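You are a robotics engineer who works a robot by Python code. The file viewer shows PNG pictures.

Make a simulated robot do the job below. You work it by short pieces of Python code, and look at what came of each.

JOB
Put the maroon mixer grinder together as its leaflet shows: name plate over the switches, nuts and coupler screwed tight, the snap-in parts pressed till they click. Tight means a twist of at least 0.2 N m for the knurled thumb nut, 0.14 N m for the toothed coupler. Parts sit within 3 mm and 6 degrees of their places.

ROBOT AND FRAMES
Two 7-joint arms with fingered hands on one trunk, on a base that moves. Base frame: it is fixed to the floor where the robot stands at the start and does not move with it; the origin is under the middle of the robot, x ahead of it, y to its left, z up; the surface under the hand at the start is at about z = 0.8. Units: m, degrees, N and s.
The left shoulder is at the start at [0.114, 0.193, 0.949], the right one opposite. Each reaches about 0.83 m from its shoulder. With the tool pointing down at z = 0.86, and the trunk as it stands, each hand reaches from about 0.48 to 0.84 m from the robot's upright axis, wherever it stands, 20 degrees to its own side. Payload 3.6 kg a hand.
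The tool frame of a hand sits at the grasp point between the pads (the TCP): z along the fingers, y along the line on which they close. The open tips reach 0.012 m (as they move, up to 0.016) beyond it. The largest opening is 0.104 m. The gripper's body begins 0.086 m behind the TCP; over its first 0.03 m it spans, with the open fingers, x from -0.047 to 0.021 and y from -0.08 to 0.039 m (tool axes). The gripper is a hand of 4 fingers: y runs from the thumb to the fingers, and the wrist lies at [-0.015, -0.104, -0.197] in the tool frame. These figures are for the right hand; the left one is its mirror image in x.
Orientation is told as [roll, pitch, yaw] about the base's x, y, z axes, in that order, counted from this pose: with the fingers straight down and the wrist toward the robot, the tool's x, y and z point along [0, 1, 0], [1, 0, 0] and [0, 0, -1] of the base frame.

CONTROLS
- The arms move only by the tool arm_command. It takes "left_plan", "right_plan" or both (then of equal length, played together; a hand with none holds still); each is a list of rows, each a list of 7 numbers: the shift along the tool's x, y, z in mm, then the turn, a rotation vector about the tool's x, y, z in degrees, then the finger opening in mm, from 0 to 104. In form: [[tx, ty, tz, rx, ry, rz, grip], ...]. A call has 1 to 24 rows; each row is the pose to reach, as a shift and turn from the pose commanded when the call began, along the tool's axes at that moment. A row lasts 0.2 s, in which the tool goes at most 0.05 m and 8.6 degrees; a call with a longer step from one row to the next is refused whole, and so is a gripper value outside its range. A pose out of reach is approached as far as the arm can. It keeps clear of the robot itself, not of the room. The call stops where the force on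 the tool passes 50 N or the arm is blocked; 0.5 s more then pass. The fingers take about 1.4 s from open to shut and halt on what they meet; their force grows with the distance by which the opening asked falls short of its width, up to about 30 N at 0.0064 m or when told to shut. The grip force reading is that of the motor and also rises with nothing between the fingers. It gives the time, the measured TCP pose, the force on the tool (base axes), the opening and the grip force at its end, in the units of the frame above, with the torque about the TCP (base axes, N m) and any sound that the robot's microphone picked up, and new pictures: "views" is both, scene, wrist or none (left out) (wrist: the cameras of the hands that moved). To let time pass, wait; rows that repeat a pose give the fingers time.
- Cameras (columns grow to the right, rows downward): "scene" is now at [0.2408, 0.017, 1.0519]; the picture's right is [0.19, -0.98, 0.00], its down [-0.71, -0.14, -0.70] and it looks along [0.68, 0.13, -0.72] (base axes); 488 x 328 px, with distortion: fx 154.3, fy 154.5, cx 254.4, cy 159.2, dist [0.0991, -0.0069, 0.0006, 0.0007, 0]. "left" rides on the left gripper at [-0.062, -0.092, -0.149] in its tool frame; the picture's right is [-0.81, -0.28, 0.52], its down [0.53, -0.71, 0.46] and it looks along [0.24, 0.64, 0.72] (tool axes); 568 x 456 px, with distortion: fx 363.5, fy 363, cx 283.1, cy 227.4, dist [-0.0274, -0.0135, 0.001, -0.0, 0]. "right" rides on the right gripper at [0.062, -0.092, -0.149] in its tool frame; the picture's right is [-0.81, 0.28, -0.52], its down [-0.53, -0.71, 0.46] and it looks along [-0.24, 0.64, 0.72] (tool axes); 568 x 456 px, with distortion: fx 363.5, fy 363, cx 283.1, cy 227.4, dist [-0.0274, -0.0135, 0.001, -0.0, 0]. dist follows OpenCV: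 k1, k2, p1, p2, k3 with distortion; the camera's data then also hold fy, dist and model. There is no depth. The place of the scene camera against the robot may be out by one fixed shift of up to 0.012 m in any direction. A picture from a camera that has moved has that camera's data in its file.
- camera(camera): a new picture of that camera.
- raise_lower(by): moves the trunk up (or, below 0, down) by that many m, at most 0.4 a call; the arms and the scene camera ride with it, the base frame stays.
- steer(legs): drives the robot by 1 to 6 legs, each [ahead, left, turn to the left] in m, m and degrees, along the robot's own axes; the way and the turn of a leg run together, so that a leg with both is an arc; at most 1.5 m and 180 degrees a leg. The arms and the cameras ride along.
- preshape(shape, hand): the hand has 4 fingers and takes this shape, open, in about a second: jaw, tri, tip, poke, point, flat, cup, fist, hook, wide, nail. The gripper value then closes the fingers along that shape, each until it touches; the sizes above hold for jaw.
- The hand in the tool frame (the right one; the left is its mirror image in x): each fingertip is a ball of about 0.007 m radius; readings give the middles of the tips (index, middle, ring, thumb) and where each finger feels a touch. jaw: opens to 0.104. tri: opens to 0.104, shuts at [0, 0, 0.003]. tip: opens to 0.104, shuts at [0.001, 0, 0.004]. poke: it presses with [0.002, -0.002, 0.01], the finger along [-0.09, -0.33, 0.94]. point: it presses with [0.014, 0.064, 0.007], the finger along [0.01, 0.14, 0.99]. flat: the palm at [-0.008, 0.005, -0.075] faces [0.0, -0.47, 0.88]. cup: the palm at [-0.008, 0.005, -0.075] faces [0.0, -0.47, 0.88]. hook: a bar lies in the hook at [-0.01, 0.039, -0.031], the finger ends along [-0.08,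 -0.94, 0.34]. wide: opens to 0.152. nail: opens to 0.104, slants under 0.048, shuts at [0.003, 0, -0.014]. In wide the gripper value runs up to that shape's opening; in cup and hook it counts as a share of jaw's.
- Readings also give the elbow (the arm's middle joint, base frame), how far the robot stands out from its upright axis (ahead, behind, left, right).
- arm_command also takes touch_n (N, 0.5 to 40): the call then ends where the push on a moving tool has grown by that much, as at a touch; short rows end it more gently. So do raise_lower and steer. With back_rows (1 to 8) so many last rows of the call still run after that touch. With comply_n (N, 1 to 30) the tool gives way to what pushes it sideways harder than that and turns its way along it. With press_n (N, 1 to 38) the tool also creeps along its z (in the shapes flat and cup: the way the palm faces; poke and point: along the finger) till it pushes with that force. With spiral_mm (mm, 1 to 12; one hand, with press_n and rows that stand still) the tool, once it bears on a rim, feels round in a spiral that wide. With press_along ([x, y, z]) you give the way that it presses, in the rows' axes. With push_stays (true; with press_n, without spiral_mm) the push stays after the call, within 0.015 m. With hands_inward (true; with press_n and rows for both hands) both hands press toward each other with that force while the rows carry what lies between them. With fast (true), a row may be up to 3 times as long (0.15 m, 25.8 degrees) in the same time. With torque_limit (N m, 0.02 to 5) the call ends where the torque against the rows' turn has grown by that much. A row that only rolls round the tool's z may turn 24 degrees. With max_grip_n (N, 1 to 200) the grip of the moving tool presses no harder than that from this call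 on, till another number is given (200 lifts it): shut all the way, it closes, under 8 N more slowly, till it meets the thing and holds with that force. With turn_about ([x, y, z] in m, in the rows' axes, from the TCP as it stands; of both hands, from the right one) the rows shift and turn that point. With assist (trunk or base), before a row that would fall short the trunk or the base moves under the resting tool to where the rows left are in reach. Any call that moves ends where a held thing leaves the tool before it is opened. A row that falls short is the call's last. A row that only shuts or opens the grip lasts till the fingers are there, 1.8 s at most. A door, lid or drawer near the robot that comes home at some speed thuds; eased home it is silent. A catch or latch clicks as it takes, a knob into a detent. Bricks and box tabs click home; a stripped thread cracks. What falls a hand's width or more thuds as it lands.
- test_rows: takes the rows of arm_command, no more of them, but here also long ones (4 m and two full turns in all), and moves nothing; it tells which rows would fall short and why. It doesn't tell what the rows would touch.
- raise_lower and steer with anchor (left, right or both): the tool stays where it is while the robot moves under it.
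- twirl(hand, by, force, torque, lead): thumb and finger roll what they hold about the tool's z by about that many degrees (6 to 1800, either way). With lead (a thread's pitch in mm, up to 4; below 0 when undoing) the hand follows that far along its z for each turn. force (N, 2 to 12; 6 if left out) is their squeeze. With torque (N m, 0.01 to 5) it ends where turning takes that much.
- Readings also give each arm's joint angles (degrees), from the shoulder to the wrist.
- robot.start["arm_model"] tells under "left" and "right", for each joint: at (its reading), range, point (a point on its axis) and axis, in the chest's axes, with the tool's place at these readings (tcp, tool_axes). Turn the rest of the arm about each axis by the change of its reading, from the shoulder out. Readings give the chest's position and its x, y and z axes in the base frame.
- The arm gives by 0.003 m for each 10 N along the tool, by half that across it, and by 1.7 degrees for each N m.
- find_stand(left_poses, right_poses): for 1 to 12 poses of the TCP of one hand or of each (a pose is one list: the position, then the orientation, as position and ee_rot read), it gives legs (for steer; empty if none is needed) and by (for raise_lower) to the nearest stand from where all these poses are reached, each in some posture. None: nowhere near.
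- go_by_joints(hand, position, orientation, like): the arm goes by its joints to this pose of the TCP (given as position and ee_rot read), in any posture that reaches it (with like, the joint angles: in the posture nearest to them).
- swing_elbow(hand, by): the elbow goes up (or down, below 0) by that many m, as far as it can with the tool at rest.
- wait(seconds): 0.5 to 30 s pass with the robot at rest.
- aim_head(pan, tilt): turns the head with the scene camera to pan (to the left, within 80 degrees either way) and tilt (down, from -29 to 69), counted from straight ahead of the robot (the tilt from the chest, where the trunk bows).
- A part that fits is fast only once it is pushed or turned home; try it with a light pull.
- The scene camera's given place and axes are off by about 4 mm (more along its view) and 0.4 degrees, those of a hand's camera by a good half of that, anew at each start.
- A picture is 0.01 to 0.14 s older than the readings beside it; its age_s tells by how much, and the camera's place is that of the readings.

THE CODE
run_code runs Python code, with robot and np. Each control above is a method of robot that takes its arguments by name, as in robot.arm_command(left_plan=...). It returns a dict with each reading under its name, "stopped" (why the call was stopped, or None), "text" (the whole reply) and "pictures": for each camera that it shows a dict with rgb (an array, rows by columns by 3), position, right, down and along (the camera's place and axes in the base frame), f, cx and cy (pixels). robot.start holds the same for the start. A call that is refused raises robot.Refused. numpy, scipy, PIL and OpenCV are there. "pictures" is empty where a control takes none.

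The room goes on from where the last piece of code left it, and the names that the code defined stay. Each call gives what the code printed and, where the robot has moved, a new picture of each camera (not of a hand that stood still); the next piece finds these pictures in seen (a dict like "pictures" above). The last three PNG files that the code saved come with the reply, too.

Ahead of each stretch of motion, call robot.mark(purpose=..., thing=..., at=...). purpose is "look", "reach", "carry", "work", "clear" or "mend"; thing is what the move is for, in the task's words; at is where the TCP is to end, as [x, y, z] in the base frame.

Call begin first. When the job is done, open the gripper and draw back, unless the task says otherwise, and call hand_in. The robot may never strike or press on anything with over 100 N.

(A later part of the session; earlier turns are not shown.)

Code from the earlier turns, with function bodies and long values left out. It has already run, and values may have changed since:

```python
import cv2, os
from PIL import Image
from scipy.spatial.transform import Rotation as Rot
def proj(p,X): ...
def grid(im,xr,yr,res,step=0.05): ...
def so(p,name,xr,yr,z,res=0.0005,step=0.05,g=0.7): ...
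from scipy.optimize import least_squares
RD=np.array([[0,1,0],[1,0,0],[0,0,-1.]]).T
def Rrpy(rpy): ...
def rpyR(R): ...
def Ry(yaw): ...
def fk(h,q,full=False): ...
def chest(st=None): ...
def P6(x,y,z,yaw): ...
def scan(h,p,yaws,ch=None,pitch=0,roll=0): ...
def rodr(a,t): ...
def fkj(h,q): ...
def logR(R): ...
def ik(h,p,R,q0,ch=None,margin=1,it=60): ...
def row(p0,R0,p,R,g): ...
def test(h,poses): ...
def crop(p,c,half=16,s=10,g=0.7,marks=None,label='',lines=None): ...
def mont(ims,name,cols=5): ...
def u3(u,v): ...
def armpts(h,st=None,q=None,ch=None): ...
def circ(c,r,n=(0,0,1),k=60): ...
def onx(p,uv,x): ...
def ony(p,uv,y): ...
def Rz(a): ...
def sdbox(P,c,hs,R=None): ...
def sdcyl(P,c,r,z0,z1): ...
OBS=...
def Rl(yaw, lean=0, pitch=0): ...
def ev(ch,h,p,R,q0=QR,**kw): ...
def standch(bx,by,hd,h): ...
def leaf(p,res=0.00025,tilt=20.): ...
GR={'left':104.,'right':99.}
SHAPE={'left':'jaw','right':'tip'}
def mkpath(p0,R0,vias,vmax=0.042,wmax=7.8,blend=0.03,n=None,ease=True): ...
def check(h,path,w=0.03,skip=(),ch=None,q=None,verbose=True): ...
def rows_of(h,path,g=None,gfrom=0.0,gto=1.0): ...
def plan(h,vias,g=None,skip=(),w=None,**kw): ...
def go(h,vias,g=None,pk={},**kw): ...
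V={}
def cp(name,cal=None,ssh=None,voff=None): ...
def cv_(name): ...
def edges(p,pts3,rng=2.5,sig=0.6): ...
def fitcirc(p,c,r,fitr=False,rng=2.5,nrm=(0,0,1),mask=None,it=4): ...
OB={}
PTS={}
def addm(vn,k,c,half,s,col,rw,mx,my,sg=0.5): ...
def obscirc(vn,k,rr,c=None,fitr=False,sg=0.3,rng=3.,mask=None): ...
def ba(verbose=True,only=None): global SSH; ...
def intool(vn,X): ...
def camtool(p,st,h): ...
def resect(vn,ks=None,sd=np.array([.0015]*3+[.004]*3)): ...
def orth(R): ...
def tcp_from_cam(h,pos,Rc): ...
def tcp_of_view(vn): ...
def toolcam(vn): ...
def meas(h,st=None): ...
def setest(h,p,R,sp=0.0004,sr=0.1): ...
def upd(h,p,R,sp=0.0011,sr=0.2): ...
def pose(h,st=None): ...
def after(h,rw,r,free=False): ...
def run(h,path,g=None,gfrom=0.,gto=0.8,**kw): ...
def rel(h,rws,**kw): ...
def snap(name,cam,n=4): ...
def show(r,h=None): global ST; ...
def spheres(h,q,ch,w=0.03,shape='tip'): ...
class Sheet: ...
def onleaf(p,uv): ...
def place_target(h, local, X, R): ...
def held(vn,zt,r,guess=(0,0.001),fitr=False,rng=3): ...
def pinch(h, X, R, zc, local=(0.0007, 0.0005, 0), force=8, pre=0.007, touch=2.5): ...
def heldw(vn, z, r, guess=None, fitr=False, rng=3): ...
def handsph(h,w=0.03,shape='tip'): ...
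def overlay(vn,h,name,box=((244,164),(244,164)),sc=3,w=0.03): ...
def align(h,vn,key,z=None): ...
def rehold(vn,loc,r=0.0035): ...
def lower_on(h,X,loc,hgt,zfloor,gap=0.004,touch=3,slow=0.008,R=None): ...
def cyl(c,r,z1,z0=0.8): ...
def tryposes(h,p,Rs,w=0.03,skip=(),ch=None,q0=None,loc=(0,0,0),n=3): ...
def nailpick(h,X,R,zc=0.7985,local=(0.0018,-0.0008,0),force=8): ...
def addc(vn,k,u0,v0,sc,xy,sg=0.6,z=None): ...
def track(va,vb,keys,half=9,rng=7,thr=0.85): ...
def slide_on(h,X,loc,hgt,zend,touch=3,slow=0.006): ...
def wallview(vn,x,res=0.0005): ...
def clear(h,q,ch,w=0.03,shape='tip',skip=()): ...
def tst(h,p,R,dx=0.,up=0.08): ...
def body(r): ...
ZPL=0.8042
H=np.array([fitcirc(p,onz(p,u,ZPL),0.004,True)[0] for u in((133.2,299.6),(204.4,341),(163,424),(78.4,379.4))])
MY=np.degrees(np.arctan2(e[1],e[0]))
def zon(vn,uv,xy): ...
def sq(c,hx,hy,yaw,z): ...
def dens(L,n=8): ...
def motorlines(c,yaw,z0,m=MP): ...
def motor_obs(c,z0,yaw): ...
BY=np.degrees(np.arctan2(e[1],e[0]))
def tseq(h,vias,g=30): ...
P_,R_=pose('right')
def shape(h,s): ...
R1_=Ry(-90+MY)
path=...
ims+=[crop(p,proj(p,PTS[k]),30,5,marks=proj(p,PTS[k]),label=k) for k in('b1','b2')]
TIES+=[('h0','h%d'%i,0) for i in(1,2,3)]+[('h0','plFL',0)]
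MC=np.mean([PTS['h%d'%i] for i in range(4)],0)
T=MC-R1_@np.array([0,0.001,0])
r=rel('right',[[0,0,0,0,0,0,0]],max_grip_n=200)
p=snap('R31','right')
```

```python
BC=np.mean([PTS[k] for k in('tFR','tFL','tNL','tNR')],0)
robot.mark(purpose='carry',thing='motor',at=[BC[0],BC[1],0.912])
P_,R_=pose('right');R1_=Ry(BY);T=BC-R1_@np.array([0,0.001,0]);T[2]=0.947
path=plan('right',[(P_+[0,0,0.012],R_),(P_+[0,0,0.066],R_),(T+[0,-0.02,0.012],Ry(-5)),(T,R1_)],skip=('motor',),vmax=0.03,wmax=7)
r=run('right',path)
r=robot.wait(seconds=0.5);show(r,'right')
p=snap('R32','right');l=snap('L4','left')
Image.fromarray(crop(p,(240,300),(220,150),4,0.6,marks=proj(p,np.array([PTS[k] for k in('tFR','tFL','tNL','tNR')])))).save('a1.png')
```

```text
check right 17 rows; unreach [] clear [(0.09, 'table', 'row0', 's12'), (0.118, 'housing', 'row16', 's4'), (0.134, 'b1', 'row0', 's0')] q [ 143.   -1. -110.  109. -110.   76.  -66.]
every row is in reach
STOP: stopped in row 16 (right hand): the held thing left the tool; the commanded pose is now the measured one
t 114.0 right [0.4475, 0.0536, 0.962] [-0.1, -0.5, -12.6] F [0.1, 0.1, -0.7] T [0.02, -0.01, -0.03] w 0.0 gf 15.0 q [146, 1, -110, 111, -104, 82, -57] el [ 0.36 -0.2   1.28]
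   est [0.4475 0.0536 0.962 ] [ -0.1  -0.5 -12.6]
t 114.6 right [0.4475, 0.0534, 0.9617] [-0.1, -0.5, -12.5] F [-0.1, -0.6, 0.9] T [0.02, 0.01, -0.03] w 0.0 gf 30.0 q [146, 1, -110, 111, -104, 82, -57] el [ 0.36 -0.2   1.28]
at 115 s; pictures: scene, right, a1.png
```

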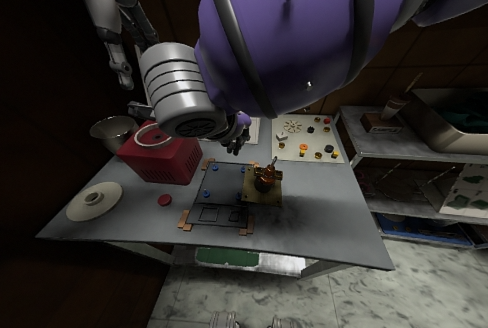

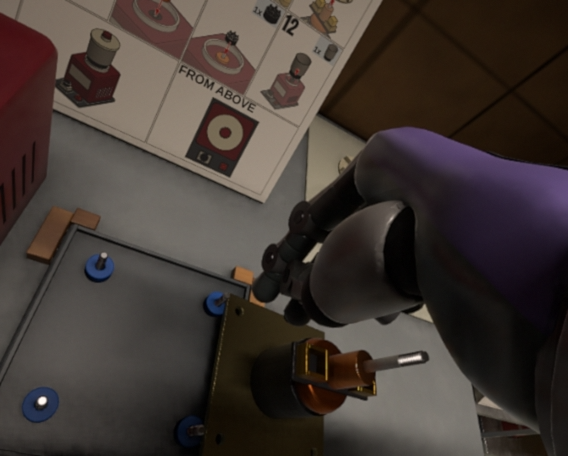

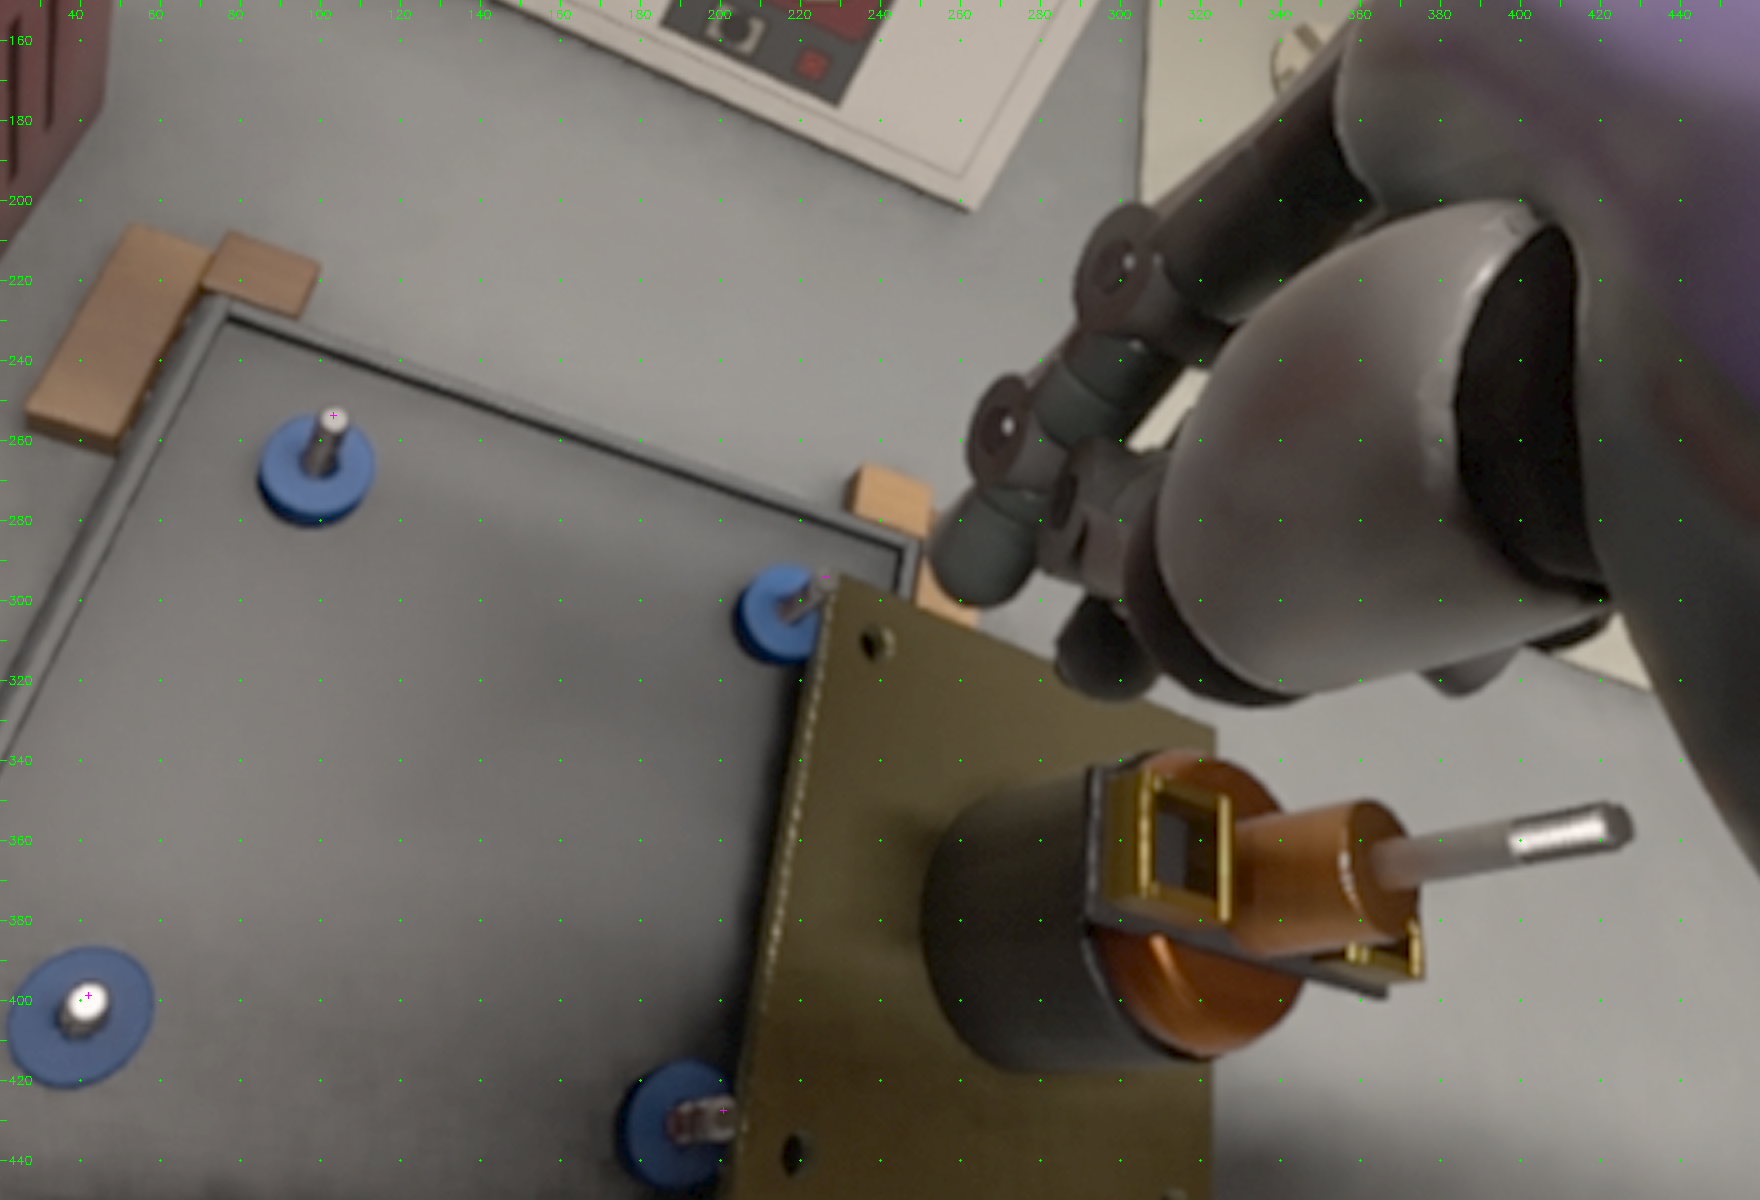

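```python
print(r['right_fingertips'])
s=snap('S12','scene',6)
Image.fromarray(crop(cp('R32'),(310,365),(140,90),6,0.6)).save('a1.png')
mont([crop(s,(255,190),(45,45),10,0.6),crop(cp('L4'),(500,366),(68,90),5,0.6)],'a2.png')
```

```text
[[0.0095, -0.0011, 0.002], [-0.0101, -0.0049, -0.0036], [-0.0251, -0.0068, -0.0603], [0.0019, 0.0106, -0.0039]]
at 115 s; pictures: a1.png, a2.png
```

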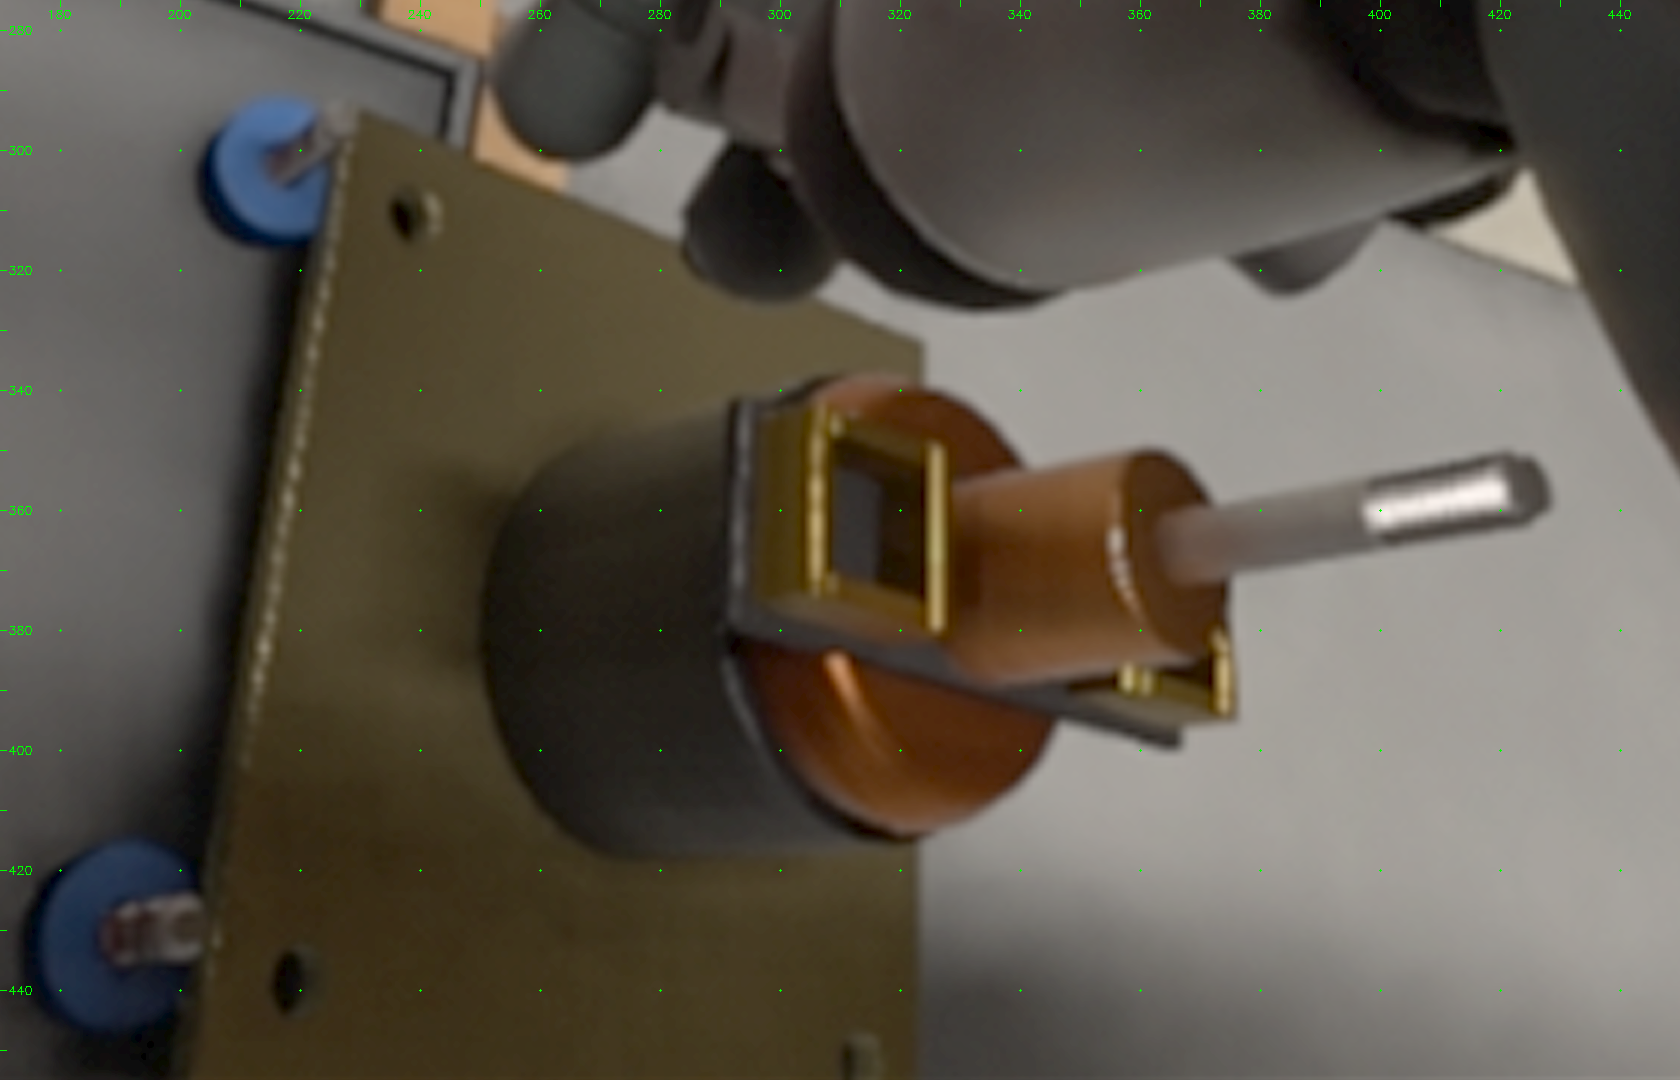

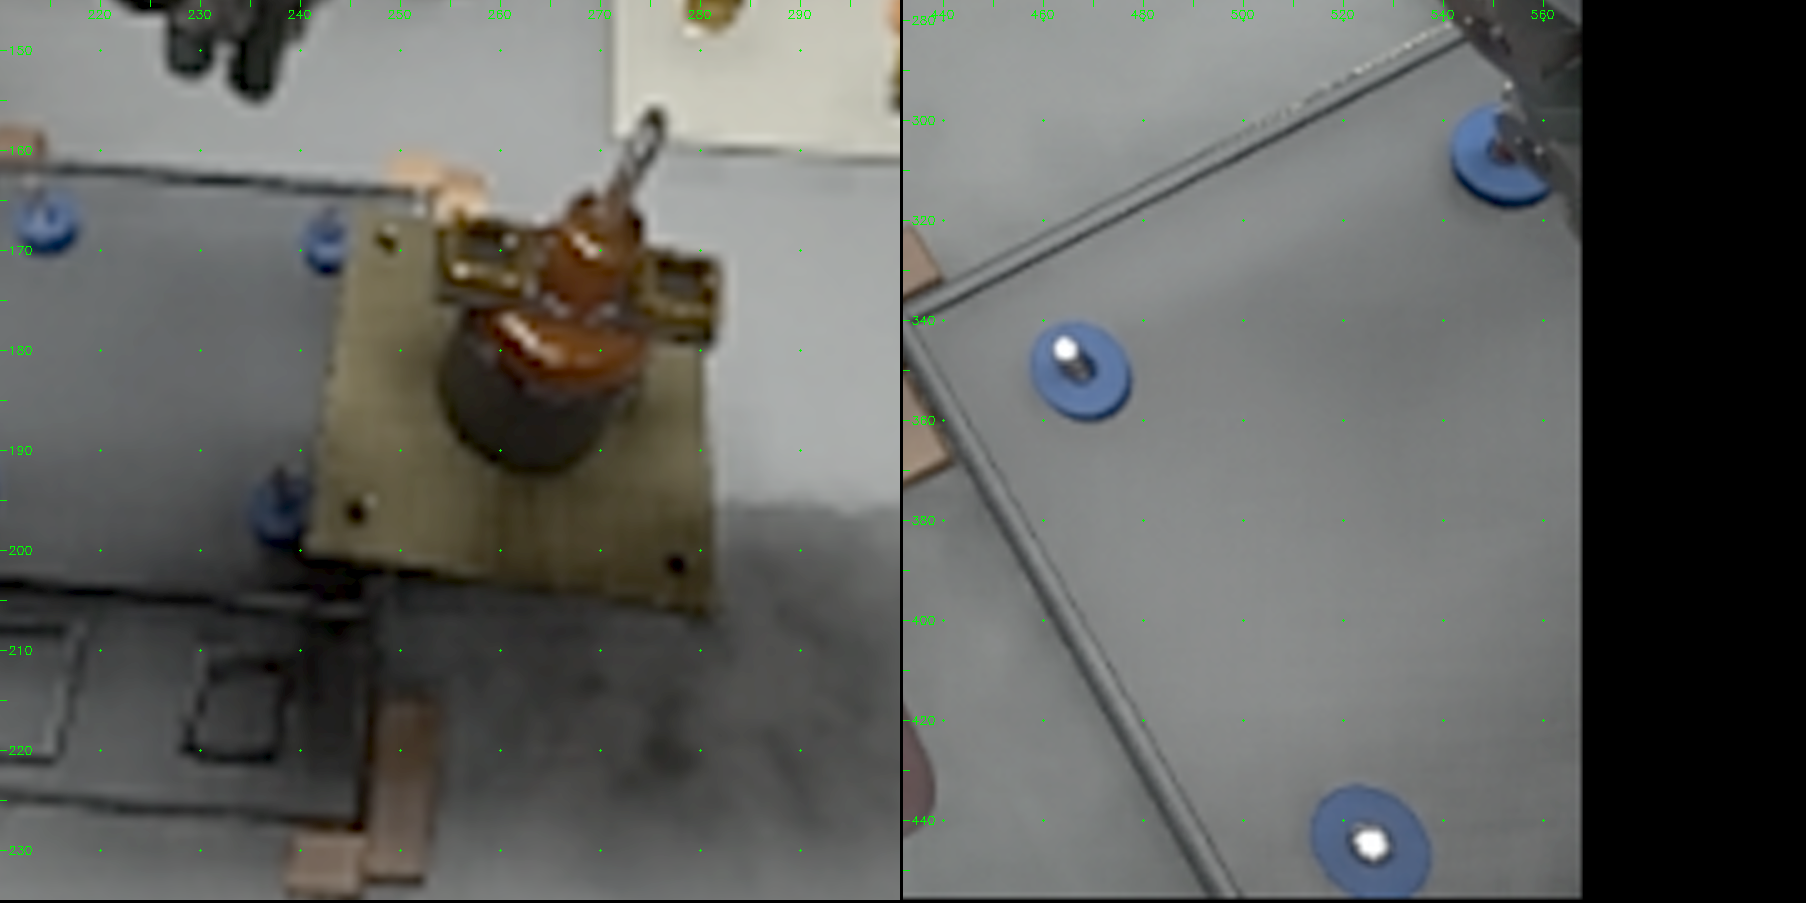

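```python
def fitpose(obs,x0,sd=None):
    # obs: (camera dict, local point, uv, sigma)
    def f(x):
        R=cv2.Rodrigues(x[3:].copy())[0];e=[(proj(p,x[:3]+R@np.array(l,float))-uv)/s for p,l,uv,s in obs]
        if sd is not None: e.append((x-x0)/sd)
        return np.concatenate(e)
    s=least_squares(f,x0,x_scale=[1e-3]*3+[1e-2]*3,loss='soft_l1');R=cv2.Rodrigues(s.x[3:].copy())[0]
    print('pose',s.x[:3],'rpy',Rot.from_matrix(R).as_euler('xyz',degrees=True).round(2),'res',[np.round(proj(p,s.x[:3]+R@np.array(l,float))-uv,1).tolist() for p,l,uv,_ in obs]);return s.x[:3],R
for k,uv in dict(tFL=(103.5,254.6),tNL=(41.6,400.4),tNR=(201,429.3),kA=(26,253),kB=(53,206),lfR=(223,166.3)).items(): OB[('R32',k)]=(np.array(uv),0.6)
resect('R32')
a=cv_('R32');s=cp('S12');hp,hh=0.0617,0.0491
obs=[(a,(hp,hp,0),(229,293),.7),(a,(hp,-hp,0),(323.8,332.4),.5),(a,(hh,hh,0),(239.3,310.5),.5),(a,(-hh,hh,0),(219,438.7),.5),(a,(-hh,-hh,0),(313,451.5),.7),(a,(0,0,0.141),(424.5,356.5),.7),(a,(0,0,0.095),(366,366),1.),
 (s,(hh,hh,0),(248.7,169),.7),(s,(-hh,hh,0),(245.6,196.2),.7),(s,(-hh,-hh,0),(277.6,201.5),.7),(s,(-hp,hp,0),(240.2,200.7),.7),(s,(-hp,-hp,0),(281.8,206.5),.7),(s,(0,0,0.141),(275.5,157),.7)]
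Mp,MR=fitpose(obs,np.array([0.44,-0.02,0.825,0.3,0,0]))
print(Mp+np.array([[hp,hp,0],[-hp,hp,0],[-hp,-hp,0],[hp,-hp,0],[0,0,0.141]])@MR.T)
```

```text
R32 off [ 0.55  0.1  -0.45] [ 0.02 -0.08  0.02] res 0.47
pose [ 0.4453 -0.0293  0.8162] rpy [11.29 -0.27  1.16] res [[-0.0, -0.3], [0.3, -0.2], [-0.9, 0.3], [0.3, -0.3], [-0.3, 0.8], [0.4, -0.2], [-1.1, 0.7], [-0.0, 0.4], [-0.1, 0.3], [-0.1, 0.2], [0.6, -0.8], [-0.1, -0.1], [0.3, 0.2]]
[[ 0.5057  0.0324  0.8286]
 [ 0.3824  0.0299  0.828 ]
 [ 0.3849 -0.0911  0.8038]
 [ 0.5083 -0.0886  0.8044]
 [ 0.4453 -0.0569  0.9545]]
at 115 s; pictures: none, as the robot has not moved
```

```python
def posed(f,p,R):
    p=np.array(p).copy();R=R.copy();return lambda P:f((P-p)@R)
mloc=motor_obs((0,0),0.,90)
mfull=lambda P:np.minimum(mloc(P),sdbox(P,(0,0,-0.0017),(hp,hp,0.0017)))
OBS['motor']=posed(mfull,Mp,MR)
SHAPE['right']='jaw'
HG=0.036
RM=Rl(0,30)   # tool axes in the motor's frame
Rgr=MR@RM;Tg=Mp+MR@np.array([0,0.0,HG]);print(Tg,rpyR(Rgr))
P_,R_=pose('right')
vias=[(P_+[0,-0.03,0.035],MR@Rl(-4,5)),(Tg-Rgr[:,2]*0.135+[0,0.0,0.0],Rgr),(Tg-Rgr[:,2]*0.05,Rgr)]
path=plan('right',vias,g=82,vmax=0.035)
_,q=check('right',path,0.082,verbose=False);print(clear('right',ik('right',Tg,Rgr,q)[0],chest(),0.082,'jaw')[:3])
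Rpl=Ry(BY)@RD.T@RM;Tp=np.array([BC[0],BC[1],0.8265+HG])
print(tseq('right',vias+[(Tg,Rgr),(Tg+[0,0,0.05],Rgr),(Tp+[0,0,0.04],Rpl),(Tp,Rpl)]))
```

```text
[ 0.4453 -0.0364  0.8515] [41.2872 -0.2678  1.1571]
check right 11 rows; unreach [] clear [(0.023, 'motor', 'row10', 's4'), (0.059, 'table', 'row10', 's13'), (0.107, 'b1', 'row10', 's14')] q [ 118.   58. -115.  133. -162.   37.  -55.]
every row is in reach
[(0.011, 'motor', 4), (0.022, 'table', 13), (0.111, 'b1', 14)]
8 rows: every row is in reach
at 115 s; pictures: scene
```

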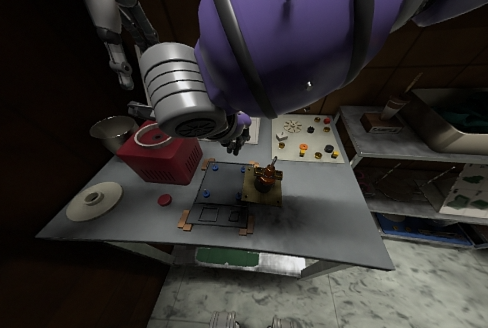

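```python
robot.mark(purpose='mend',thing='motor',at=list(Tg))
r=shape('right','jaw')
path=plan('right',vias,g=82,vmax=0.035)
r=run('right',path,g=82);print(r['right_fingertips'])
p=snap('R33','right');s=snap('S13','scene')
def mlines(p,Mp,MR): return [proj(p,Mp+np.array(l)@MR.T) for l in motorlines((0,0),90,0.)]
Image.fromarray(crop(p,(284,300),(220,155),4,0.6,lines=mlines(p,Mp,MR))).save('a1.png')
```

```text
t 115.5 right [0.4475, 0.0535, 0.9617] [-0.1, -0.5, -12.5] F [-0.5, 0.4, -0.9] T [0.02, 0.0, 0.02] w 0.098 gf 0.1 q [146, 1, -110, 111, -104, 82, -57] el [ 0.36 -0.2   1.28]
[[0.006, 0.0552, 0.0037], [-0.0108, 0.0515, 0.006], [-0.0266, 0.0531, 0.0014], [-0.0003, -0.0553, 0.0035]]
check right 11 rows; unreach [] clear [(0.023, 'motor', 'row10', 's4'), (0.059, 'table', 'row10', 's13'), (0.107, 'b1', 'row10', 's14')] q [ 118.   58. -115.  133. -162.   37.  -55.]
every row is in reach
t 118.1 right [0.4464, -0.0689, 0.8882] [41.3, -0.3, 1.1] F [-0.4, 0.5, -0.4] T [0.02, -0.01, -0.04] w 0.0812 gf 0.0 q [112, 59, -109, 133, -160, 38, -59] el [ 0.26 -0.47  1.12]
   est [ 0.4461 -0.0691  0.8887] [41.29 -0.29  1.12]
[[0.0062, 0.048, 0.0033], [-0.0108, 0.0477, 0.0048], [-0.0263, 0.049, 0.0003], [-0.0003, -0.0491, 0.0036]]
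at 118 s; pictures: scene, right, a1.png
```

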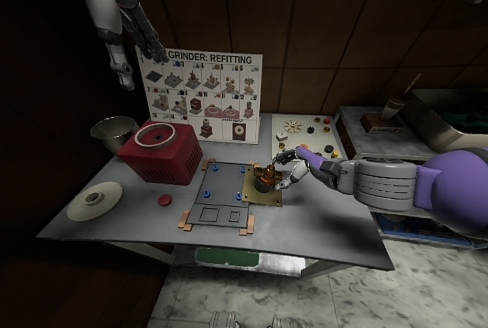

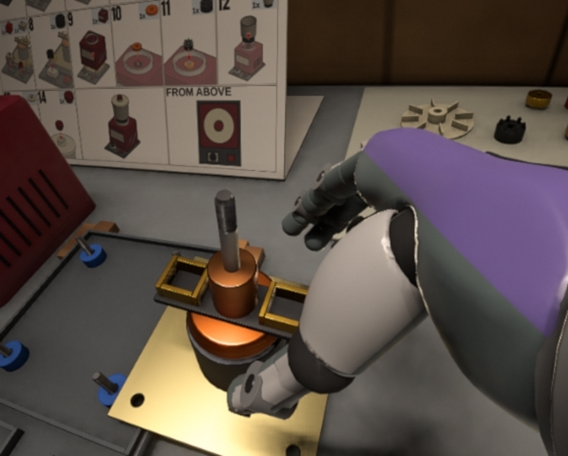

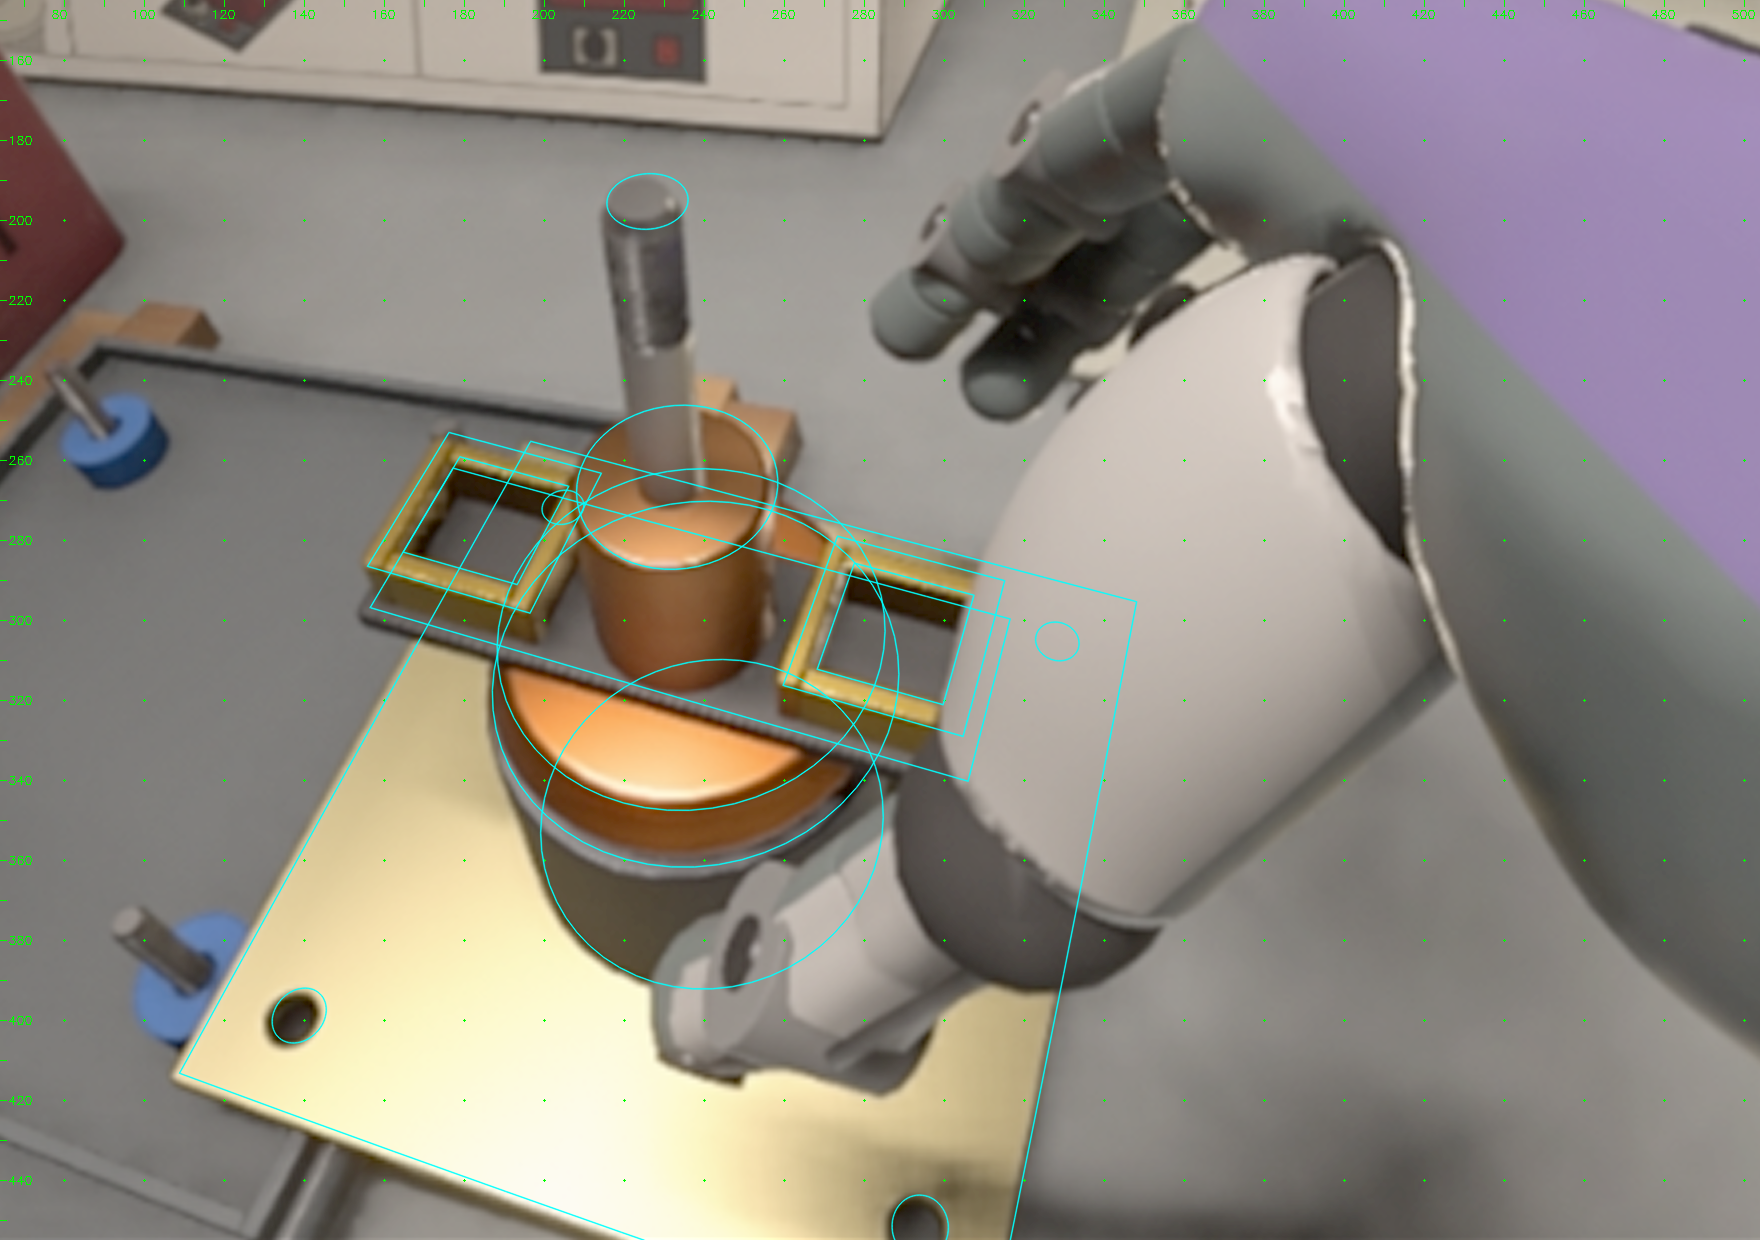

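```python
Tg2=Tg+MR@np.array([-0.0005,0.0005,0])
r=go('right',[(Tg2,Rgr)],pk=dict(vmax=0.01),touch_n=4)
r=rel('right',[[0,0,0,0,0,0,0]],max_grip_n=25);print(r['right_fingertips'])
p=snap('R34','right')
Image.fromarray(crop(p,(284,280),(220,175),4,0.6,lines=mlines(p,Mp,MR))).save('a1.png')
```

```text
t 121.0 right [0.4441, -0.0376, 0.8522] [41.3, -0.3, 1.1] F [0.3, 0.3, -0.8] T [0.0, 0.02, 0.0] w 0.0813 gf 0.1 q [94, 53, -96, 129, -165, 43, -63] el [ 0.27 -0.45  1.05]
   est [ 0.4446 -0.0363  0.8518] [41.29 -0.28  1.14]
t 122.9 right [0.4437, -0.0375, 0.8517] [41.4, -0.3, 1.2] F [0.1, 0.7, 0.9] T [0.03, -0.02, -0.02] w 0.0469 gf 24.7 q [94, 53, -96, 130, -165, 44, -63] el [ 0.27 -0.45  1.05]
  >> right_touch: [[0.0051, 0.0288, 0.0041], [-0.011, 0.0291, 0.0042], [-0.0225, 0.0217, 0.0014], [0.0001, -0.0273, 0.0028]]
   est [ 0.4444 -0.0366  0.8518] [41.32 -0.28  1.15]
[[0.0057, 0.0335, 0.004], [-0.011, 0.0328, 0.0037], [-0.0265, 0.0264, -0.0006], [0.0002, -0.0317, 0.0033]]
at 123 s; pictures: scene, right, a1.png
```

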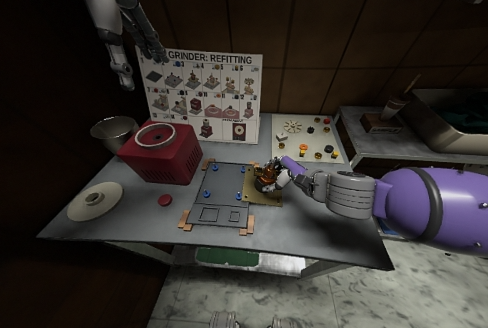

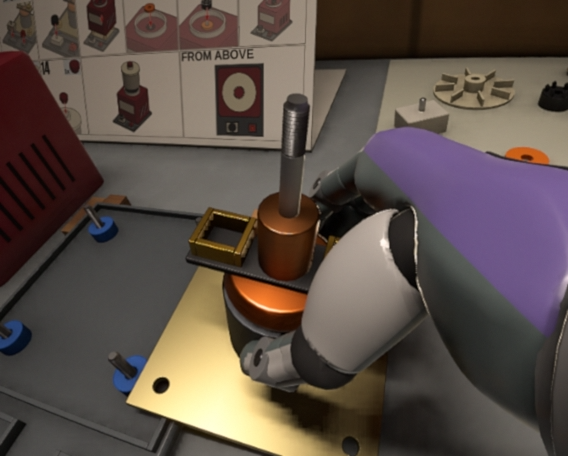

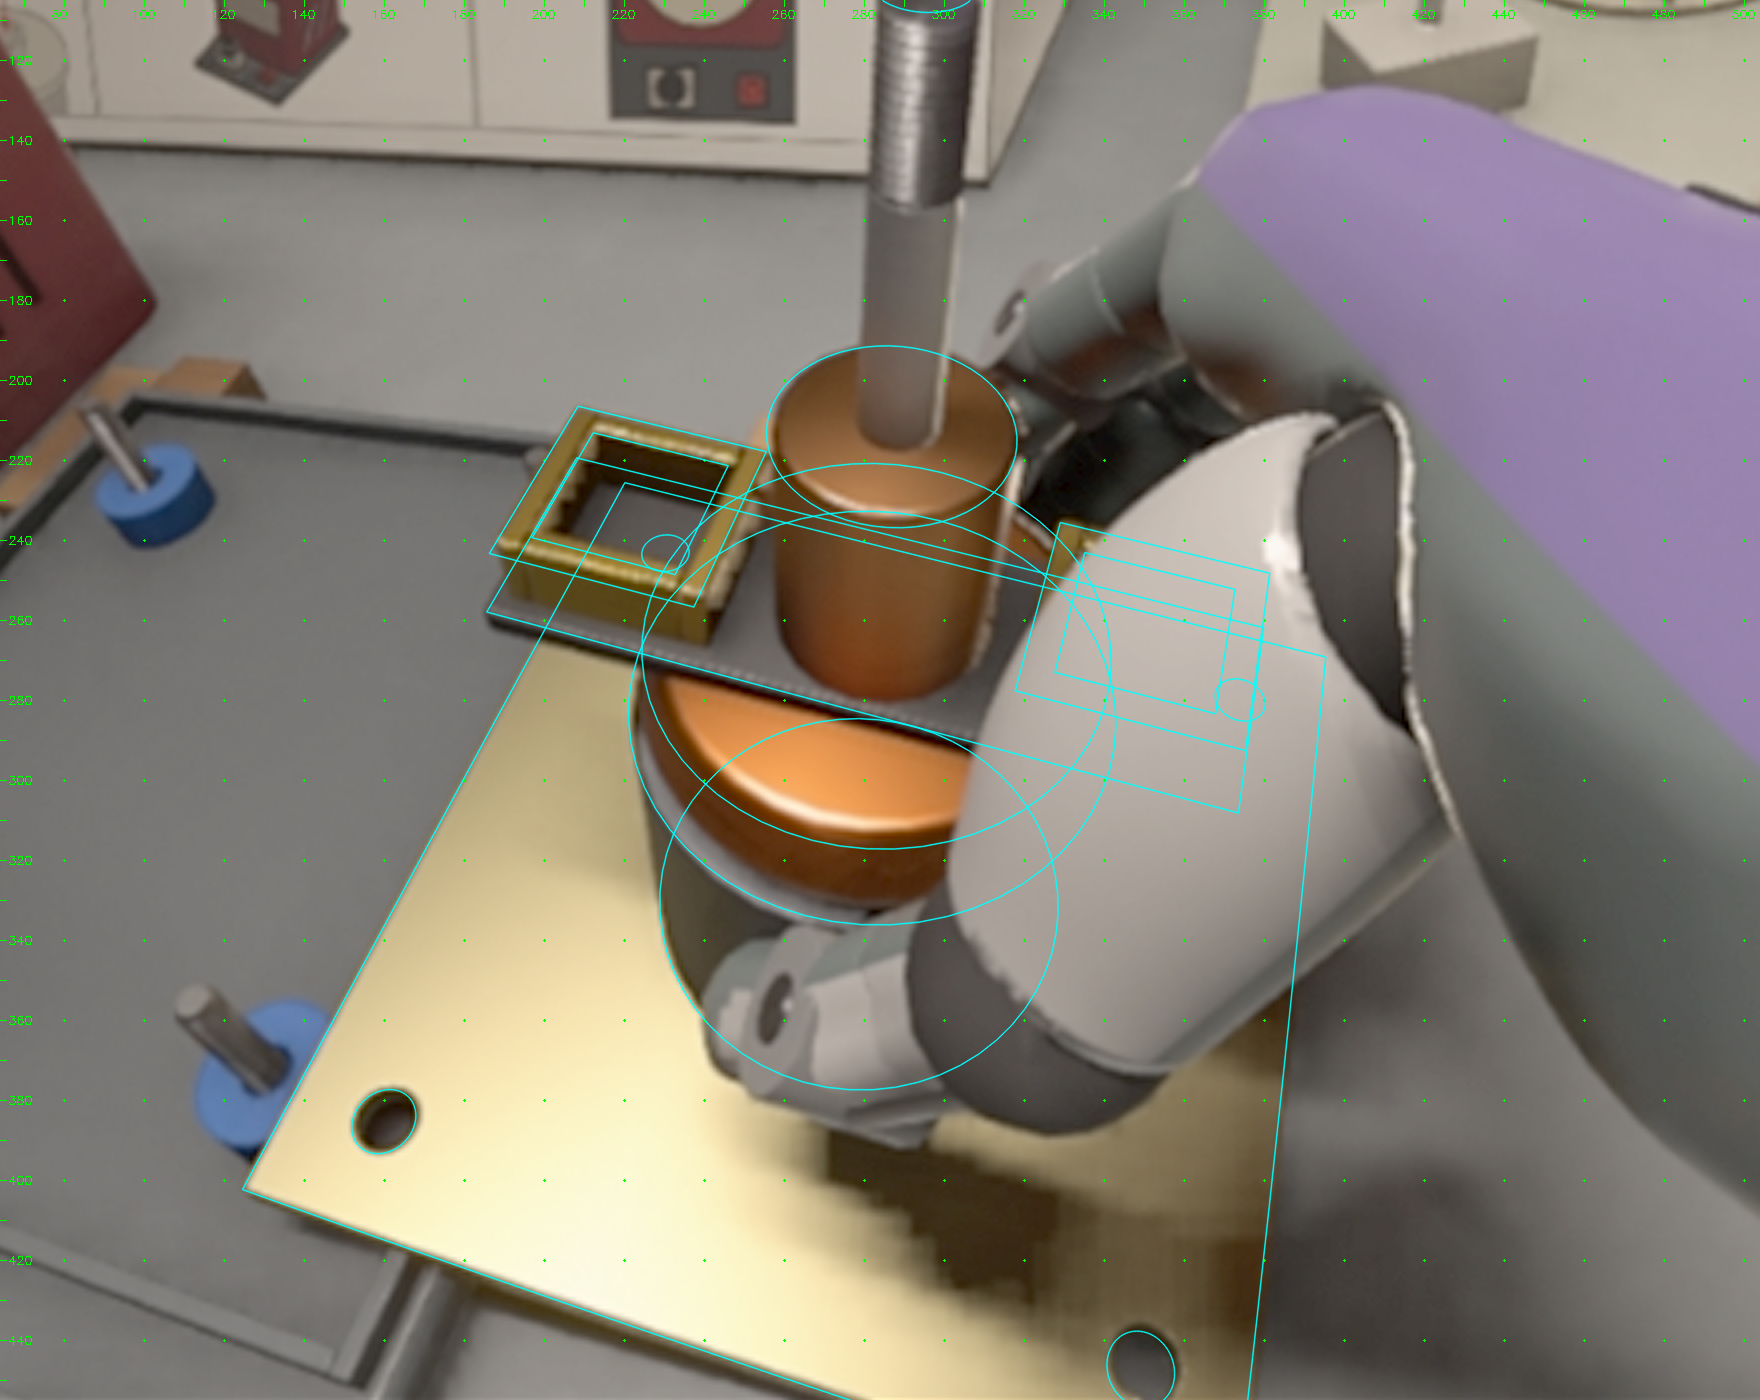

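```python
P_,R_=pose('right')
r=go('right',[(P_+[0,-0.003,0.009],R_)],pk=dict(vmax=0.004,ease=False))
p1=snap('R35','right',2)
r=robot.wait(seconds=1.0);show(r,'right')
p2=snap('R36','right',2)
def trackpx(a,b,uv,half=14):
    u,v=map(int,uv);A=cv2.resize(a['rgb'][v-half:v+half,u-half:u+half],None,fx=4,fy=4,interpolation=cv2.INTER_CUBIC);B=cv2.resize(b['rgb'][v-2*half:v+2*half,u-2*half:u+2*half],None,fx=4,fy=4,interpolation=cv2.INTER_CUBIC)
    _,mx,_,l=cv2.minMaxLoc(cv2.matchTemplate(B,A,cv2.TM_CCOEFF_NORMED));return np.array(l)/4-half,round(mx,2)
for uv in((160,385),(295,100),(215,235)): print(uv,trackpx(V['R34'],p1,uv),trackpx(p1,p2,uv))
```

```text
t 124.0 right [0.4438, -0.0384, 0.857] [41.3, -0.1, 1.0] F [-0.3, -0.3, -12.3] T [-0.04, 0.0, -0.04] w 0.0451 gf 24.9 q [95, 53, -96, 130, -163, 44, -64] el [ 0.26 -0.46  1.06]
  >> right_touch: [[0.0044, 0.0286, 0.0031], [-0.0112, 0.028, 0.0045], [-0.0247, 0.0224, 0.0019], [-0.003, -0.0285, 0.0023]]
   est [ 0.4444 -0.0395  0.8601] [41.31 -0.26  1.11]
t 125.0 right [0.4431, -0.0387, 0.8573] [41.3, -0.2, 1.1] F [-0.2, -0.1, -13.0] T [-0.01, -0.01, 0.02] w 0.0444 gf 25.1 q [95, 53, -96, 130, -164, 44, -64] el [ 0.27 -0.46  1.06]
  >> right_touch: [[0.0049, 0.0288, 0.0043], [-0.0104, 0.0279, 0.0049], [-0.025, 0.0215, 0.0026], [-0.0016, -0.0287, 0.0039]]
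(160, 385) (array([6.25, 8.25]), 1.0) (array([-2.5, -2. ]), 0.99)
(295, 100) (array([-1.25, 11.  ]), 0.98) (array([-1.5 , -1.75]), 0.98)
(215, 235) (array([-0.5 ,  8.75]), 0.96) (array([ 0.25, -1.25]), 0.92)
at 125 s; pictures: scene, right
```

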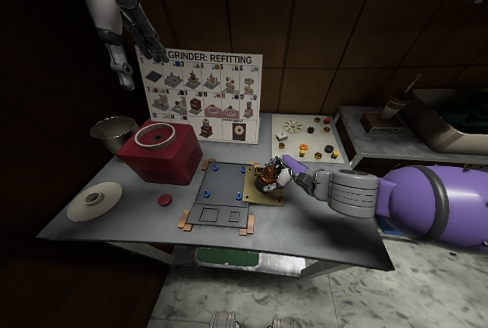

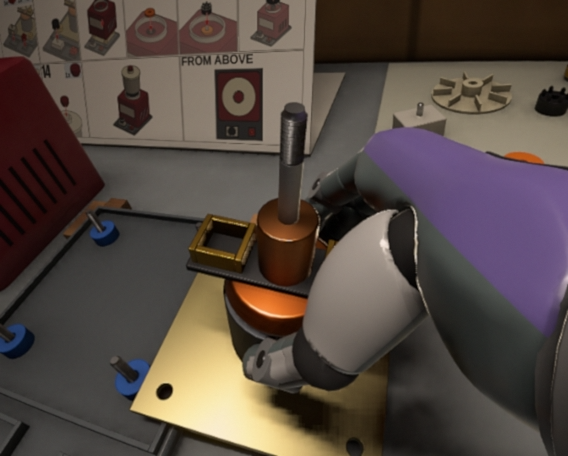

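```python
setest('right',*meas('right'),0.001,0.2)
P_,R_=pose('right')
r=go('right',[(P_+[0,-0.001,0.009],R_)],pk=dict(vmax=0.004,ease=False),max_grip_n=200)
p1=snap('R35','right',2)
r=robot.wait(seconds=1.0);show(r,'right')
p3=snap('R37','right',2)
for uv in((163,390),(295,108),(215,240)): print(uv,trackpx(p2,p1,uv),trackpx(p1,p3,uv))
```

```text
t 125.8 right [0.4428, -0.0397, 0.8685] [41.3, -0.2, 1.1] F [0.0, 0.5, -12.1] T [-0.04, -0.01, -0.02] w 0.0433 gf 29.9 q [96, 54, -95, 131, -161, 44, -64] el [ 0.26 -0.46  1.06]
  >> right_touch: [[0.005, 0.0275, 0.0042], [-0.0111, 0.0277, 0.005], [-0.0256, 0.0208, 0.0023], [-0.0008, -0.0275, 0.003]]
   est [ 0.443  -0.0397  0.8673] [41.3 -0.2  1.1]
t 126.8 right [0.443, -0.0395, 0.8683] [41.3, -0.2, 1.1] F [0.1, -0.1, -13.3] T [-0.06, 0.0, 0.01] w 0.0433 gf 30.0 q [96, 54, -95, 131, -161, 44, -64] el [ 0.26 -0.46  1.06]
  >> right_touch: [[0.0046, 0.0279, 0.0035], [-0.0112, 0.028, 0.0044], [-0.0248, 0.0207, 0.0017], [-0.0013, -0.0278, 0.0028]]
(163, 390) (array([-2.75, -3.5 ]), 1.0) (array([0., 0.]), 1.0)
(295, 108) (array([ 2.25, -4.  ]), 0.98) (array([-0.25,  0.  ]), 1.0)
(215, 240) (array([ 1.  , -3.75]), 0.96) (array([0., 0.]), 0.99)
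at 127 s; pictures: scene, right
```

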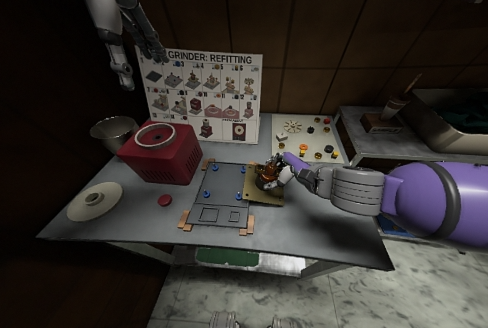

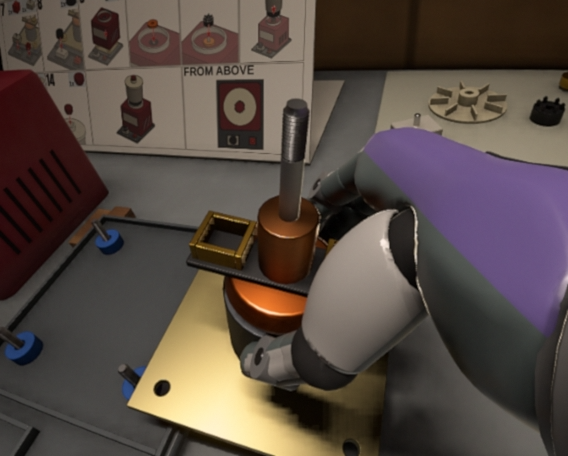

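```python
def arc(c,r,a0,a1,k=30):
    t=np.radians(np.linspace(a0,a1,k));return np.array(c)+r*np.c_[np.cos(t),np.sin(t),0*t]
def seg(a,b,k=30): return np.linspace(np.array(a,float),np.array(b,float),k)
def efit(views,p0,R0,rngs=(4,3,2,1.5,1.5),sd=np.array([.003]*3+[.03]*3),par=None,psd=None,verbose=True):
    # views: list of (camera, curves(par)) ; curves in the object's frame
    p=np.array(p0,float);R=R0.copy();par=np.array([] if par is None else par,float);par0=par.copy();n=len(par)
    for rng in rngs:
        D=[]
        for cam,cf in views:
            cs=cf(par) if callable(cf) else cf;d_=[]
            for C in cs:
                u,nn,d,g=edges(cam,p+C@R.T,rng);ok=(u[:,0]>3)&(u[:,0]<cam['rgb'].shape[1]-3)&(u[:,1]>3)&(u[:,1]<cam['rgb'].shape[0]-3)
                d_.append((u+nn*d[:,None],nn,np.minimum(g/0.35,1)*ok))
            D.append(d_)
        def f(x,det=False):
            R2=cv2.Rodrigues(x[3:6].copy())[0]@R;e=[]
            for (cam,cf),d_ in zip(views,D):
                cs=cf(par+x[6:]) if callable(cf) else cf
                for C,(t,nn,w) in zip(cs,d_): e.append(((proj(cam,p+x[:3]+C@R2.T)-t)*nn).sum(1)*w/0.4)
            if det: return e
            e.append(np.r_[p+x[:3]-p0,logR(R2@R0.T)]/sd)
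            if n: e.append((par+x[6:]-par0)/psd)
            return np.concatenate(e)
        s=least_squares(f,np.zeros(6+n),x_scale=[1e-3]*3+[1e-2]*3+[1e-3]*n,loss='cauchy',f_scale=1.0,max_nfev=12)
        e=f(s.x,True);p=p+s.x[:3];R=cv2.Rodrigues(s.x[3:6].copy())[0]@R;par=par+s.x[6:]
    if verbose: print('efit',(p*1000).round(2),'res',[round(float(np.median(x)*0.4),2) for x in e],'par',(par*1000).round(2))
    return (p,R,par) if n else (p,R)
def mcurves(par,left=(0.061,-0.035)):
    hp_,zs,zc,rc,zb,rb=par
    return [arc((-hh,hh,0),0.004,0,360),arc((-hh,-hh,0),0.004,0,360),seg((-0.06,hp_,0),(left[1]+0.04,hp_,0)),seg((-hp_,0.06,0),(-hp_,-0.04,0)),seg((-0.06,-hp_,0),(-0.025,-hp_,0)),
      arc((0,0,zs),0.0033,0,360,15),arc((0,0,zc),rc,-100,100),seg((0.0017,0.0035,0.1),(0.0017,0.0035,0.138),15),seg((-0.0017,-0.0035,0.1),(-0.0017,-0.0035,0.138),15)][:7]
a=cv_('R32');b=cp('R34')
Mp2,MR2,PAR=efit([(b,mcurves)],Mp,MR,par=[0.0617,0.141,0.095,0.0118,0.05,0.0285],psd=np.array([.0003,.0007,.001,.0003,1e-4,1e-4]))
Pv,Rv=tcp_of_view('R34');ml0=Rv.T@(Mp2-Pv);MRl0=Rv.T@MR2
pt=toolcam('R37');ml,MRl=efit([(pt,mcurves(PAR))],ml0,MRl0,rngs=(7,5,3,2,1.5,1.5))
print('change',(ml-ml0)*1000,np.degrees(logR(MRl0.T@MRl)),'world rpy',Rot.from_matrix(pose('right')[1]@MRl).as_euler('xyz',degrees=True))
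Image.fromarray(crop(pt,(270,270),(170,186),4,0.6,lines=[proj(pt,ml+c@MRl.T) for c in mcurves(PAR)])).save('a1.png')
```

```text
efit [446.   -29.15 815.13] res [-0.1, 0.21, -0.0, 0.0, 0.0, -0.52, 0.01] par [ 62.04 141.07  94.44  11.74  50.    28.5 ]
efit [-19.72   0.82  33.65] res [-0.09, 0.0, 0.01, 0.01, 0.0, -0.6, -0.0] par []
change [-1.195  -0.6468  1.1354] [-0.1803  0.2433  0.1369] world rpy [10.9896  0.9816  1.7735]
at 127 s; pictures: a1.png
```

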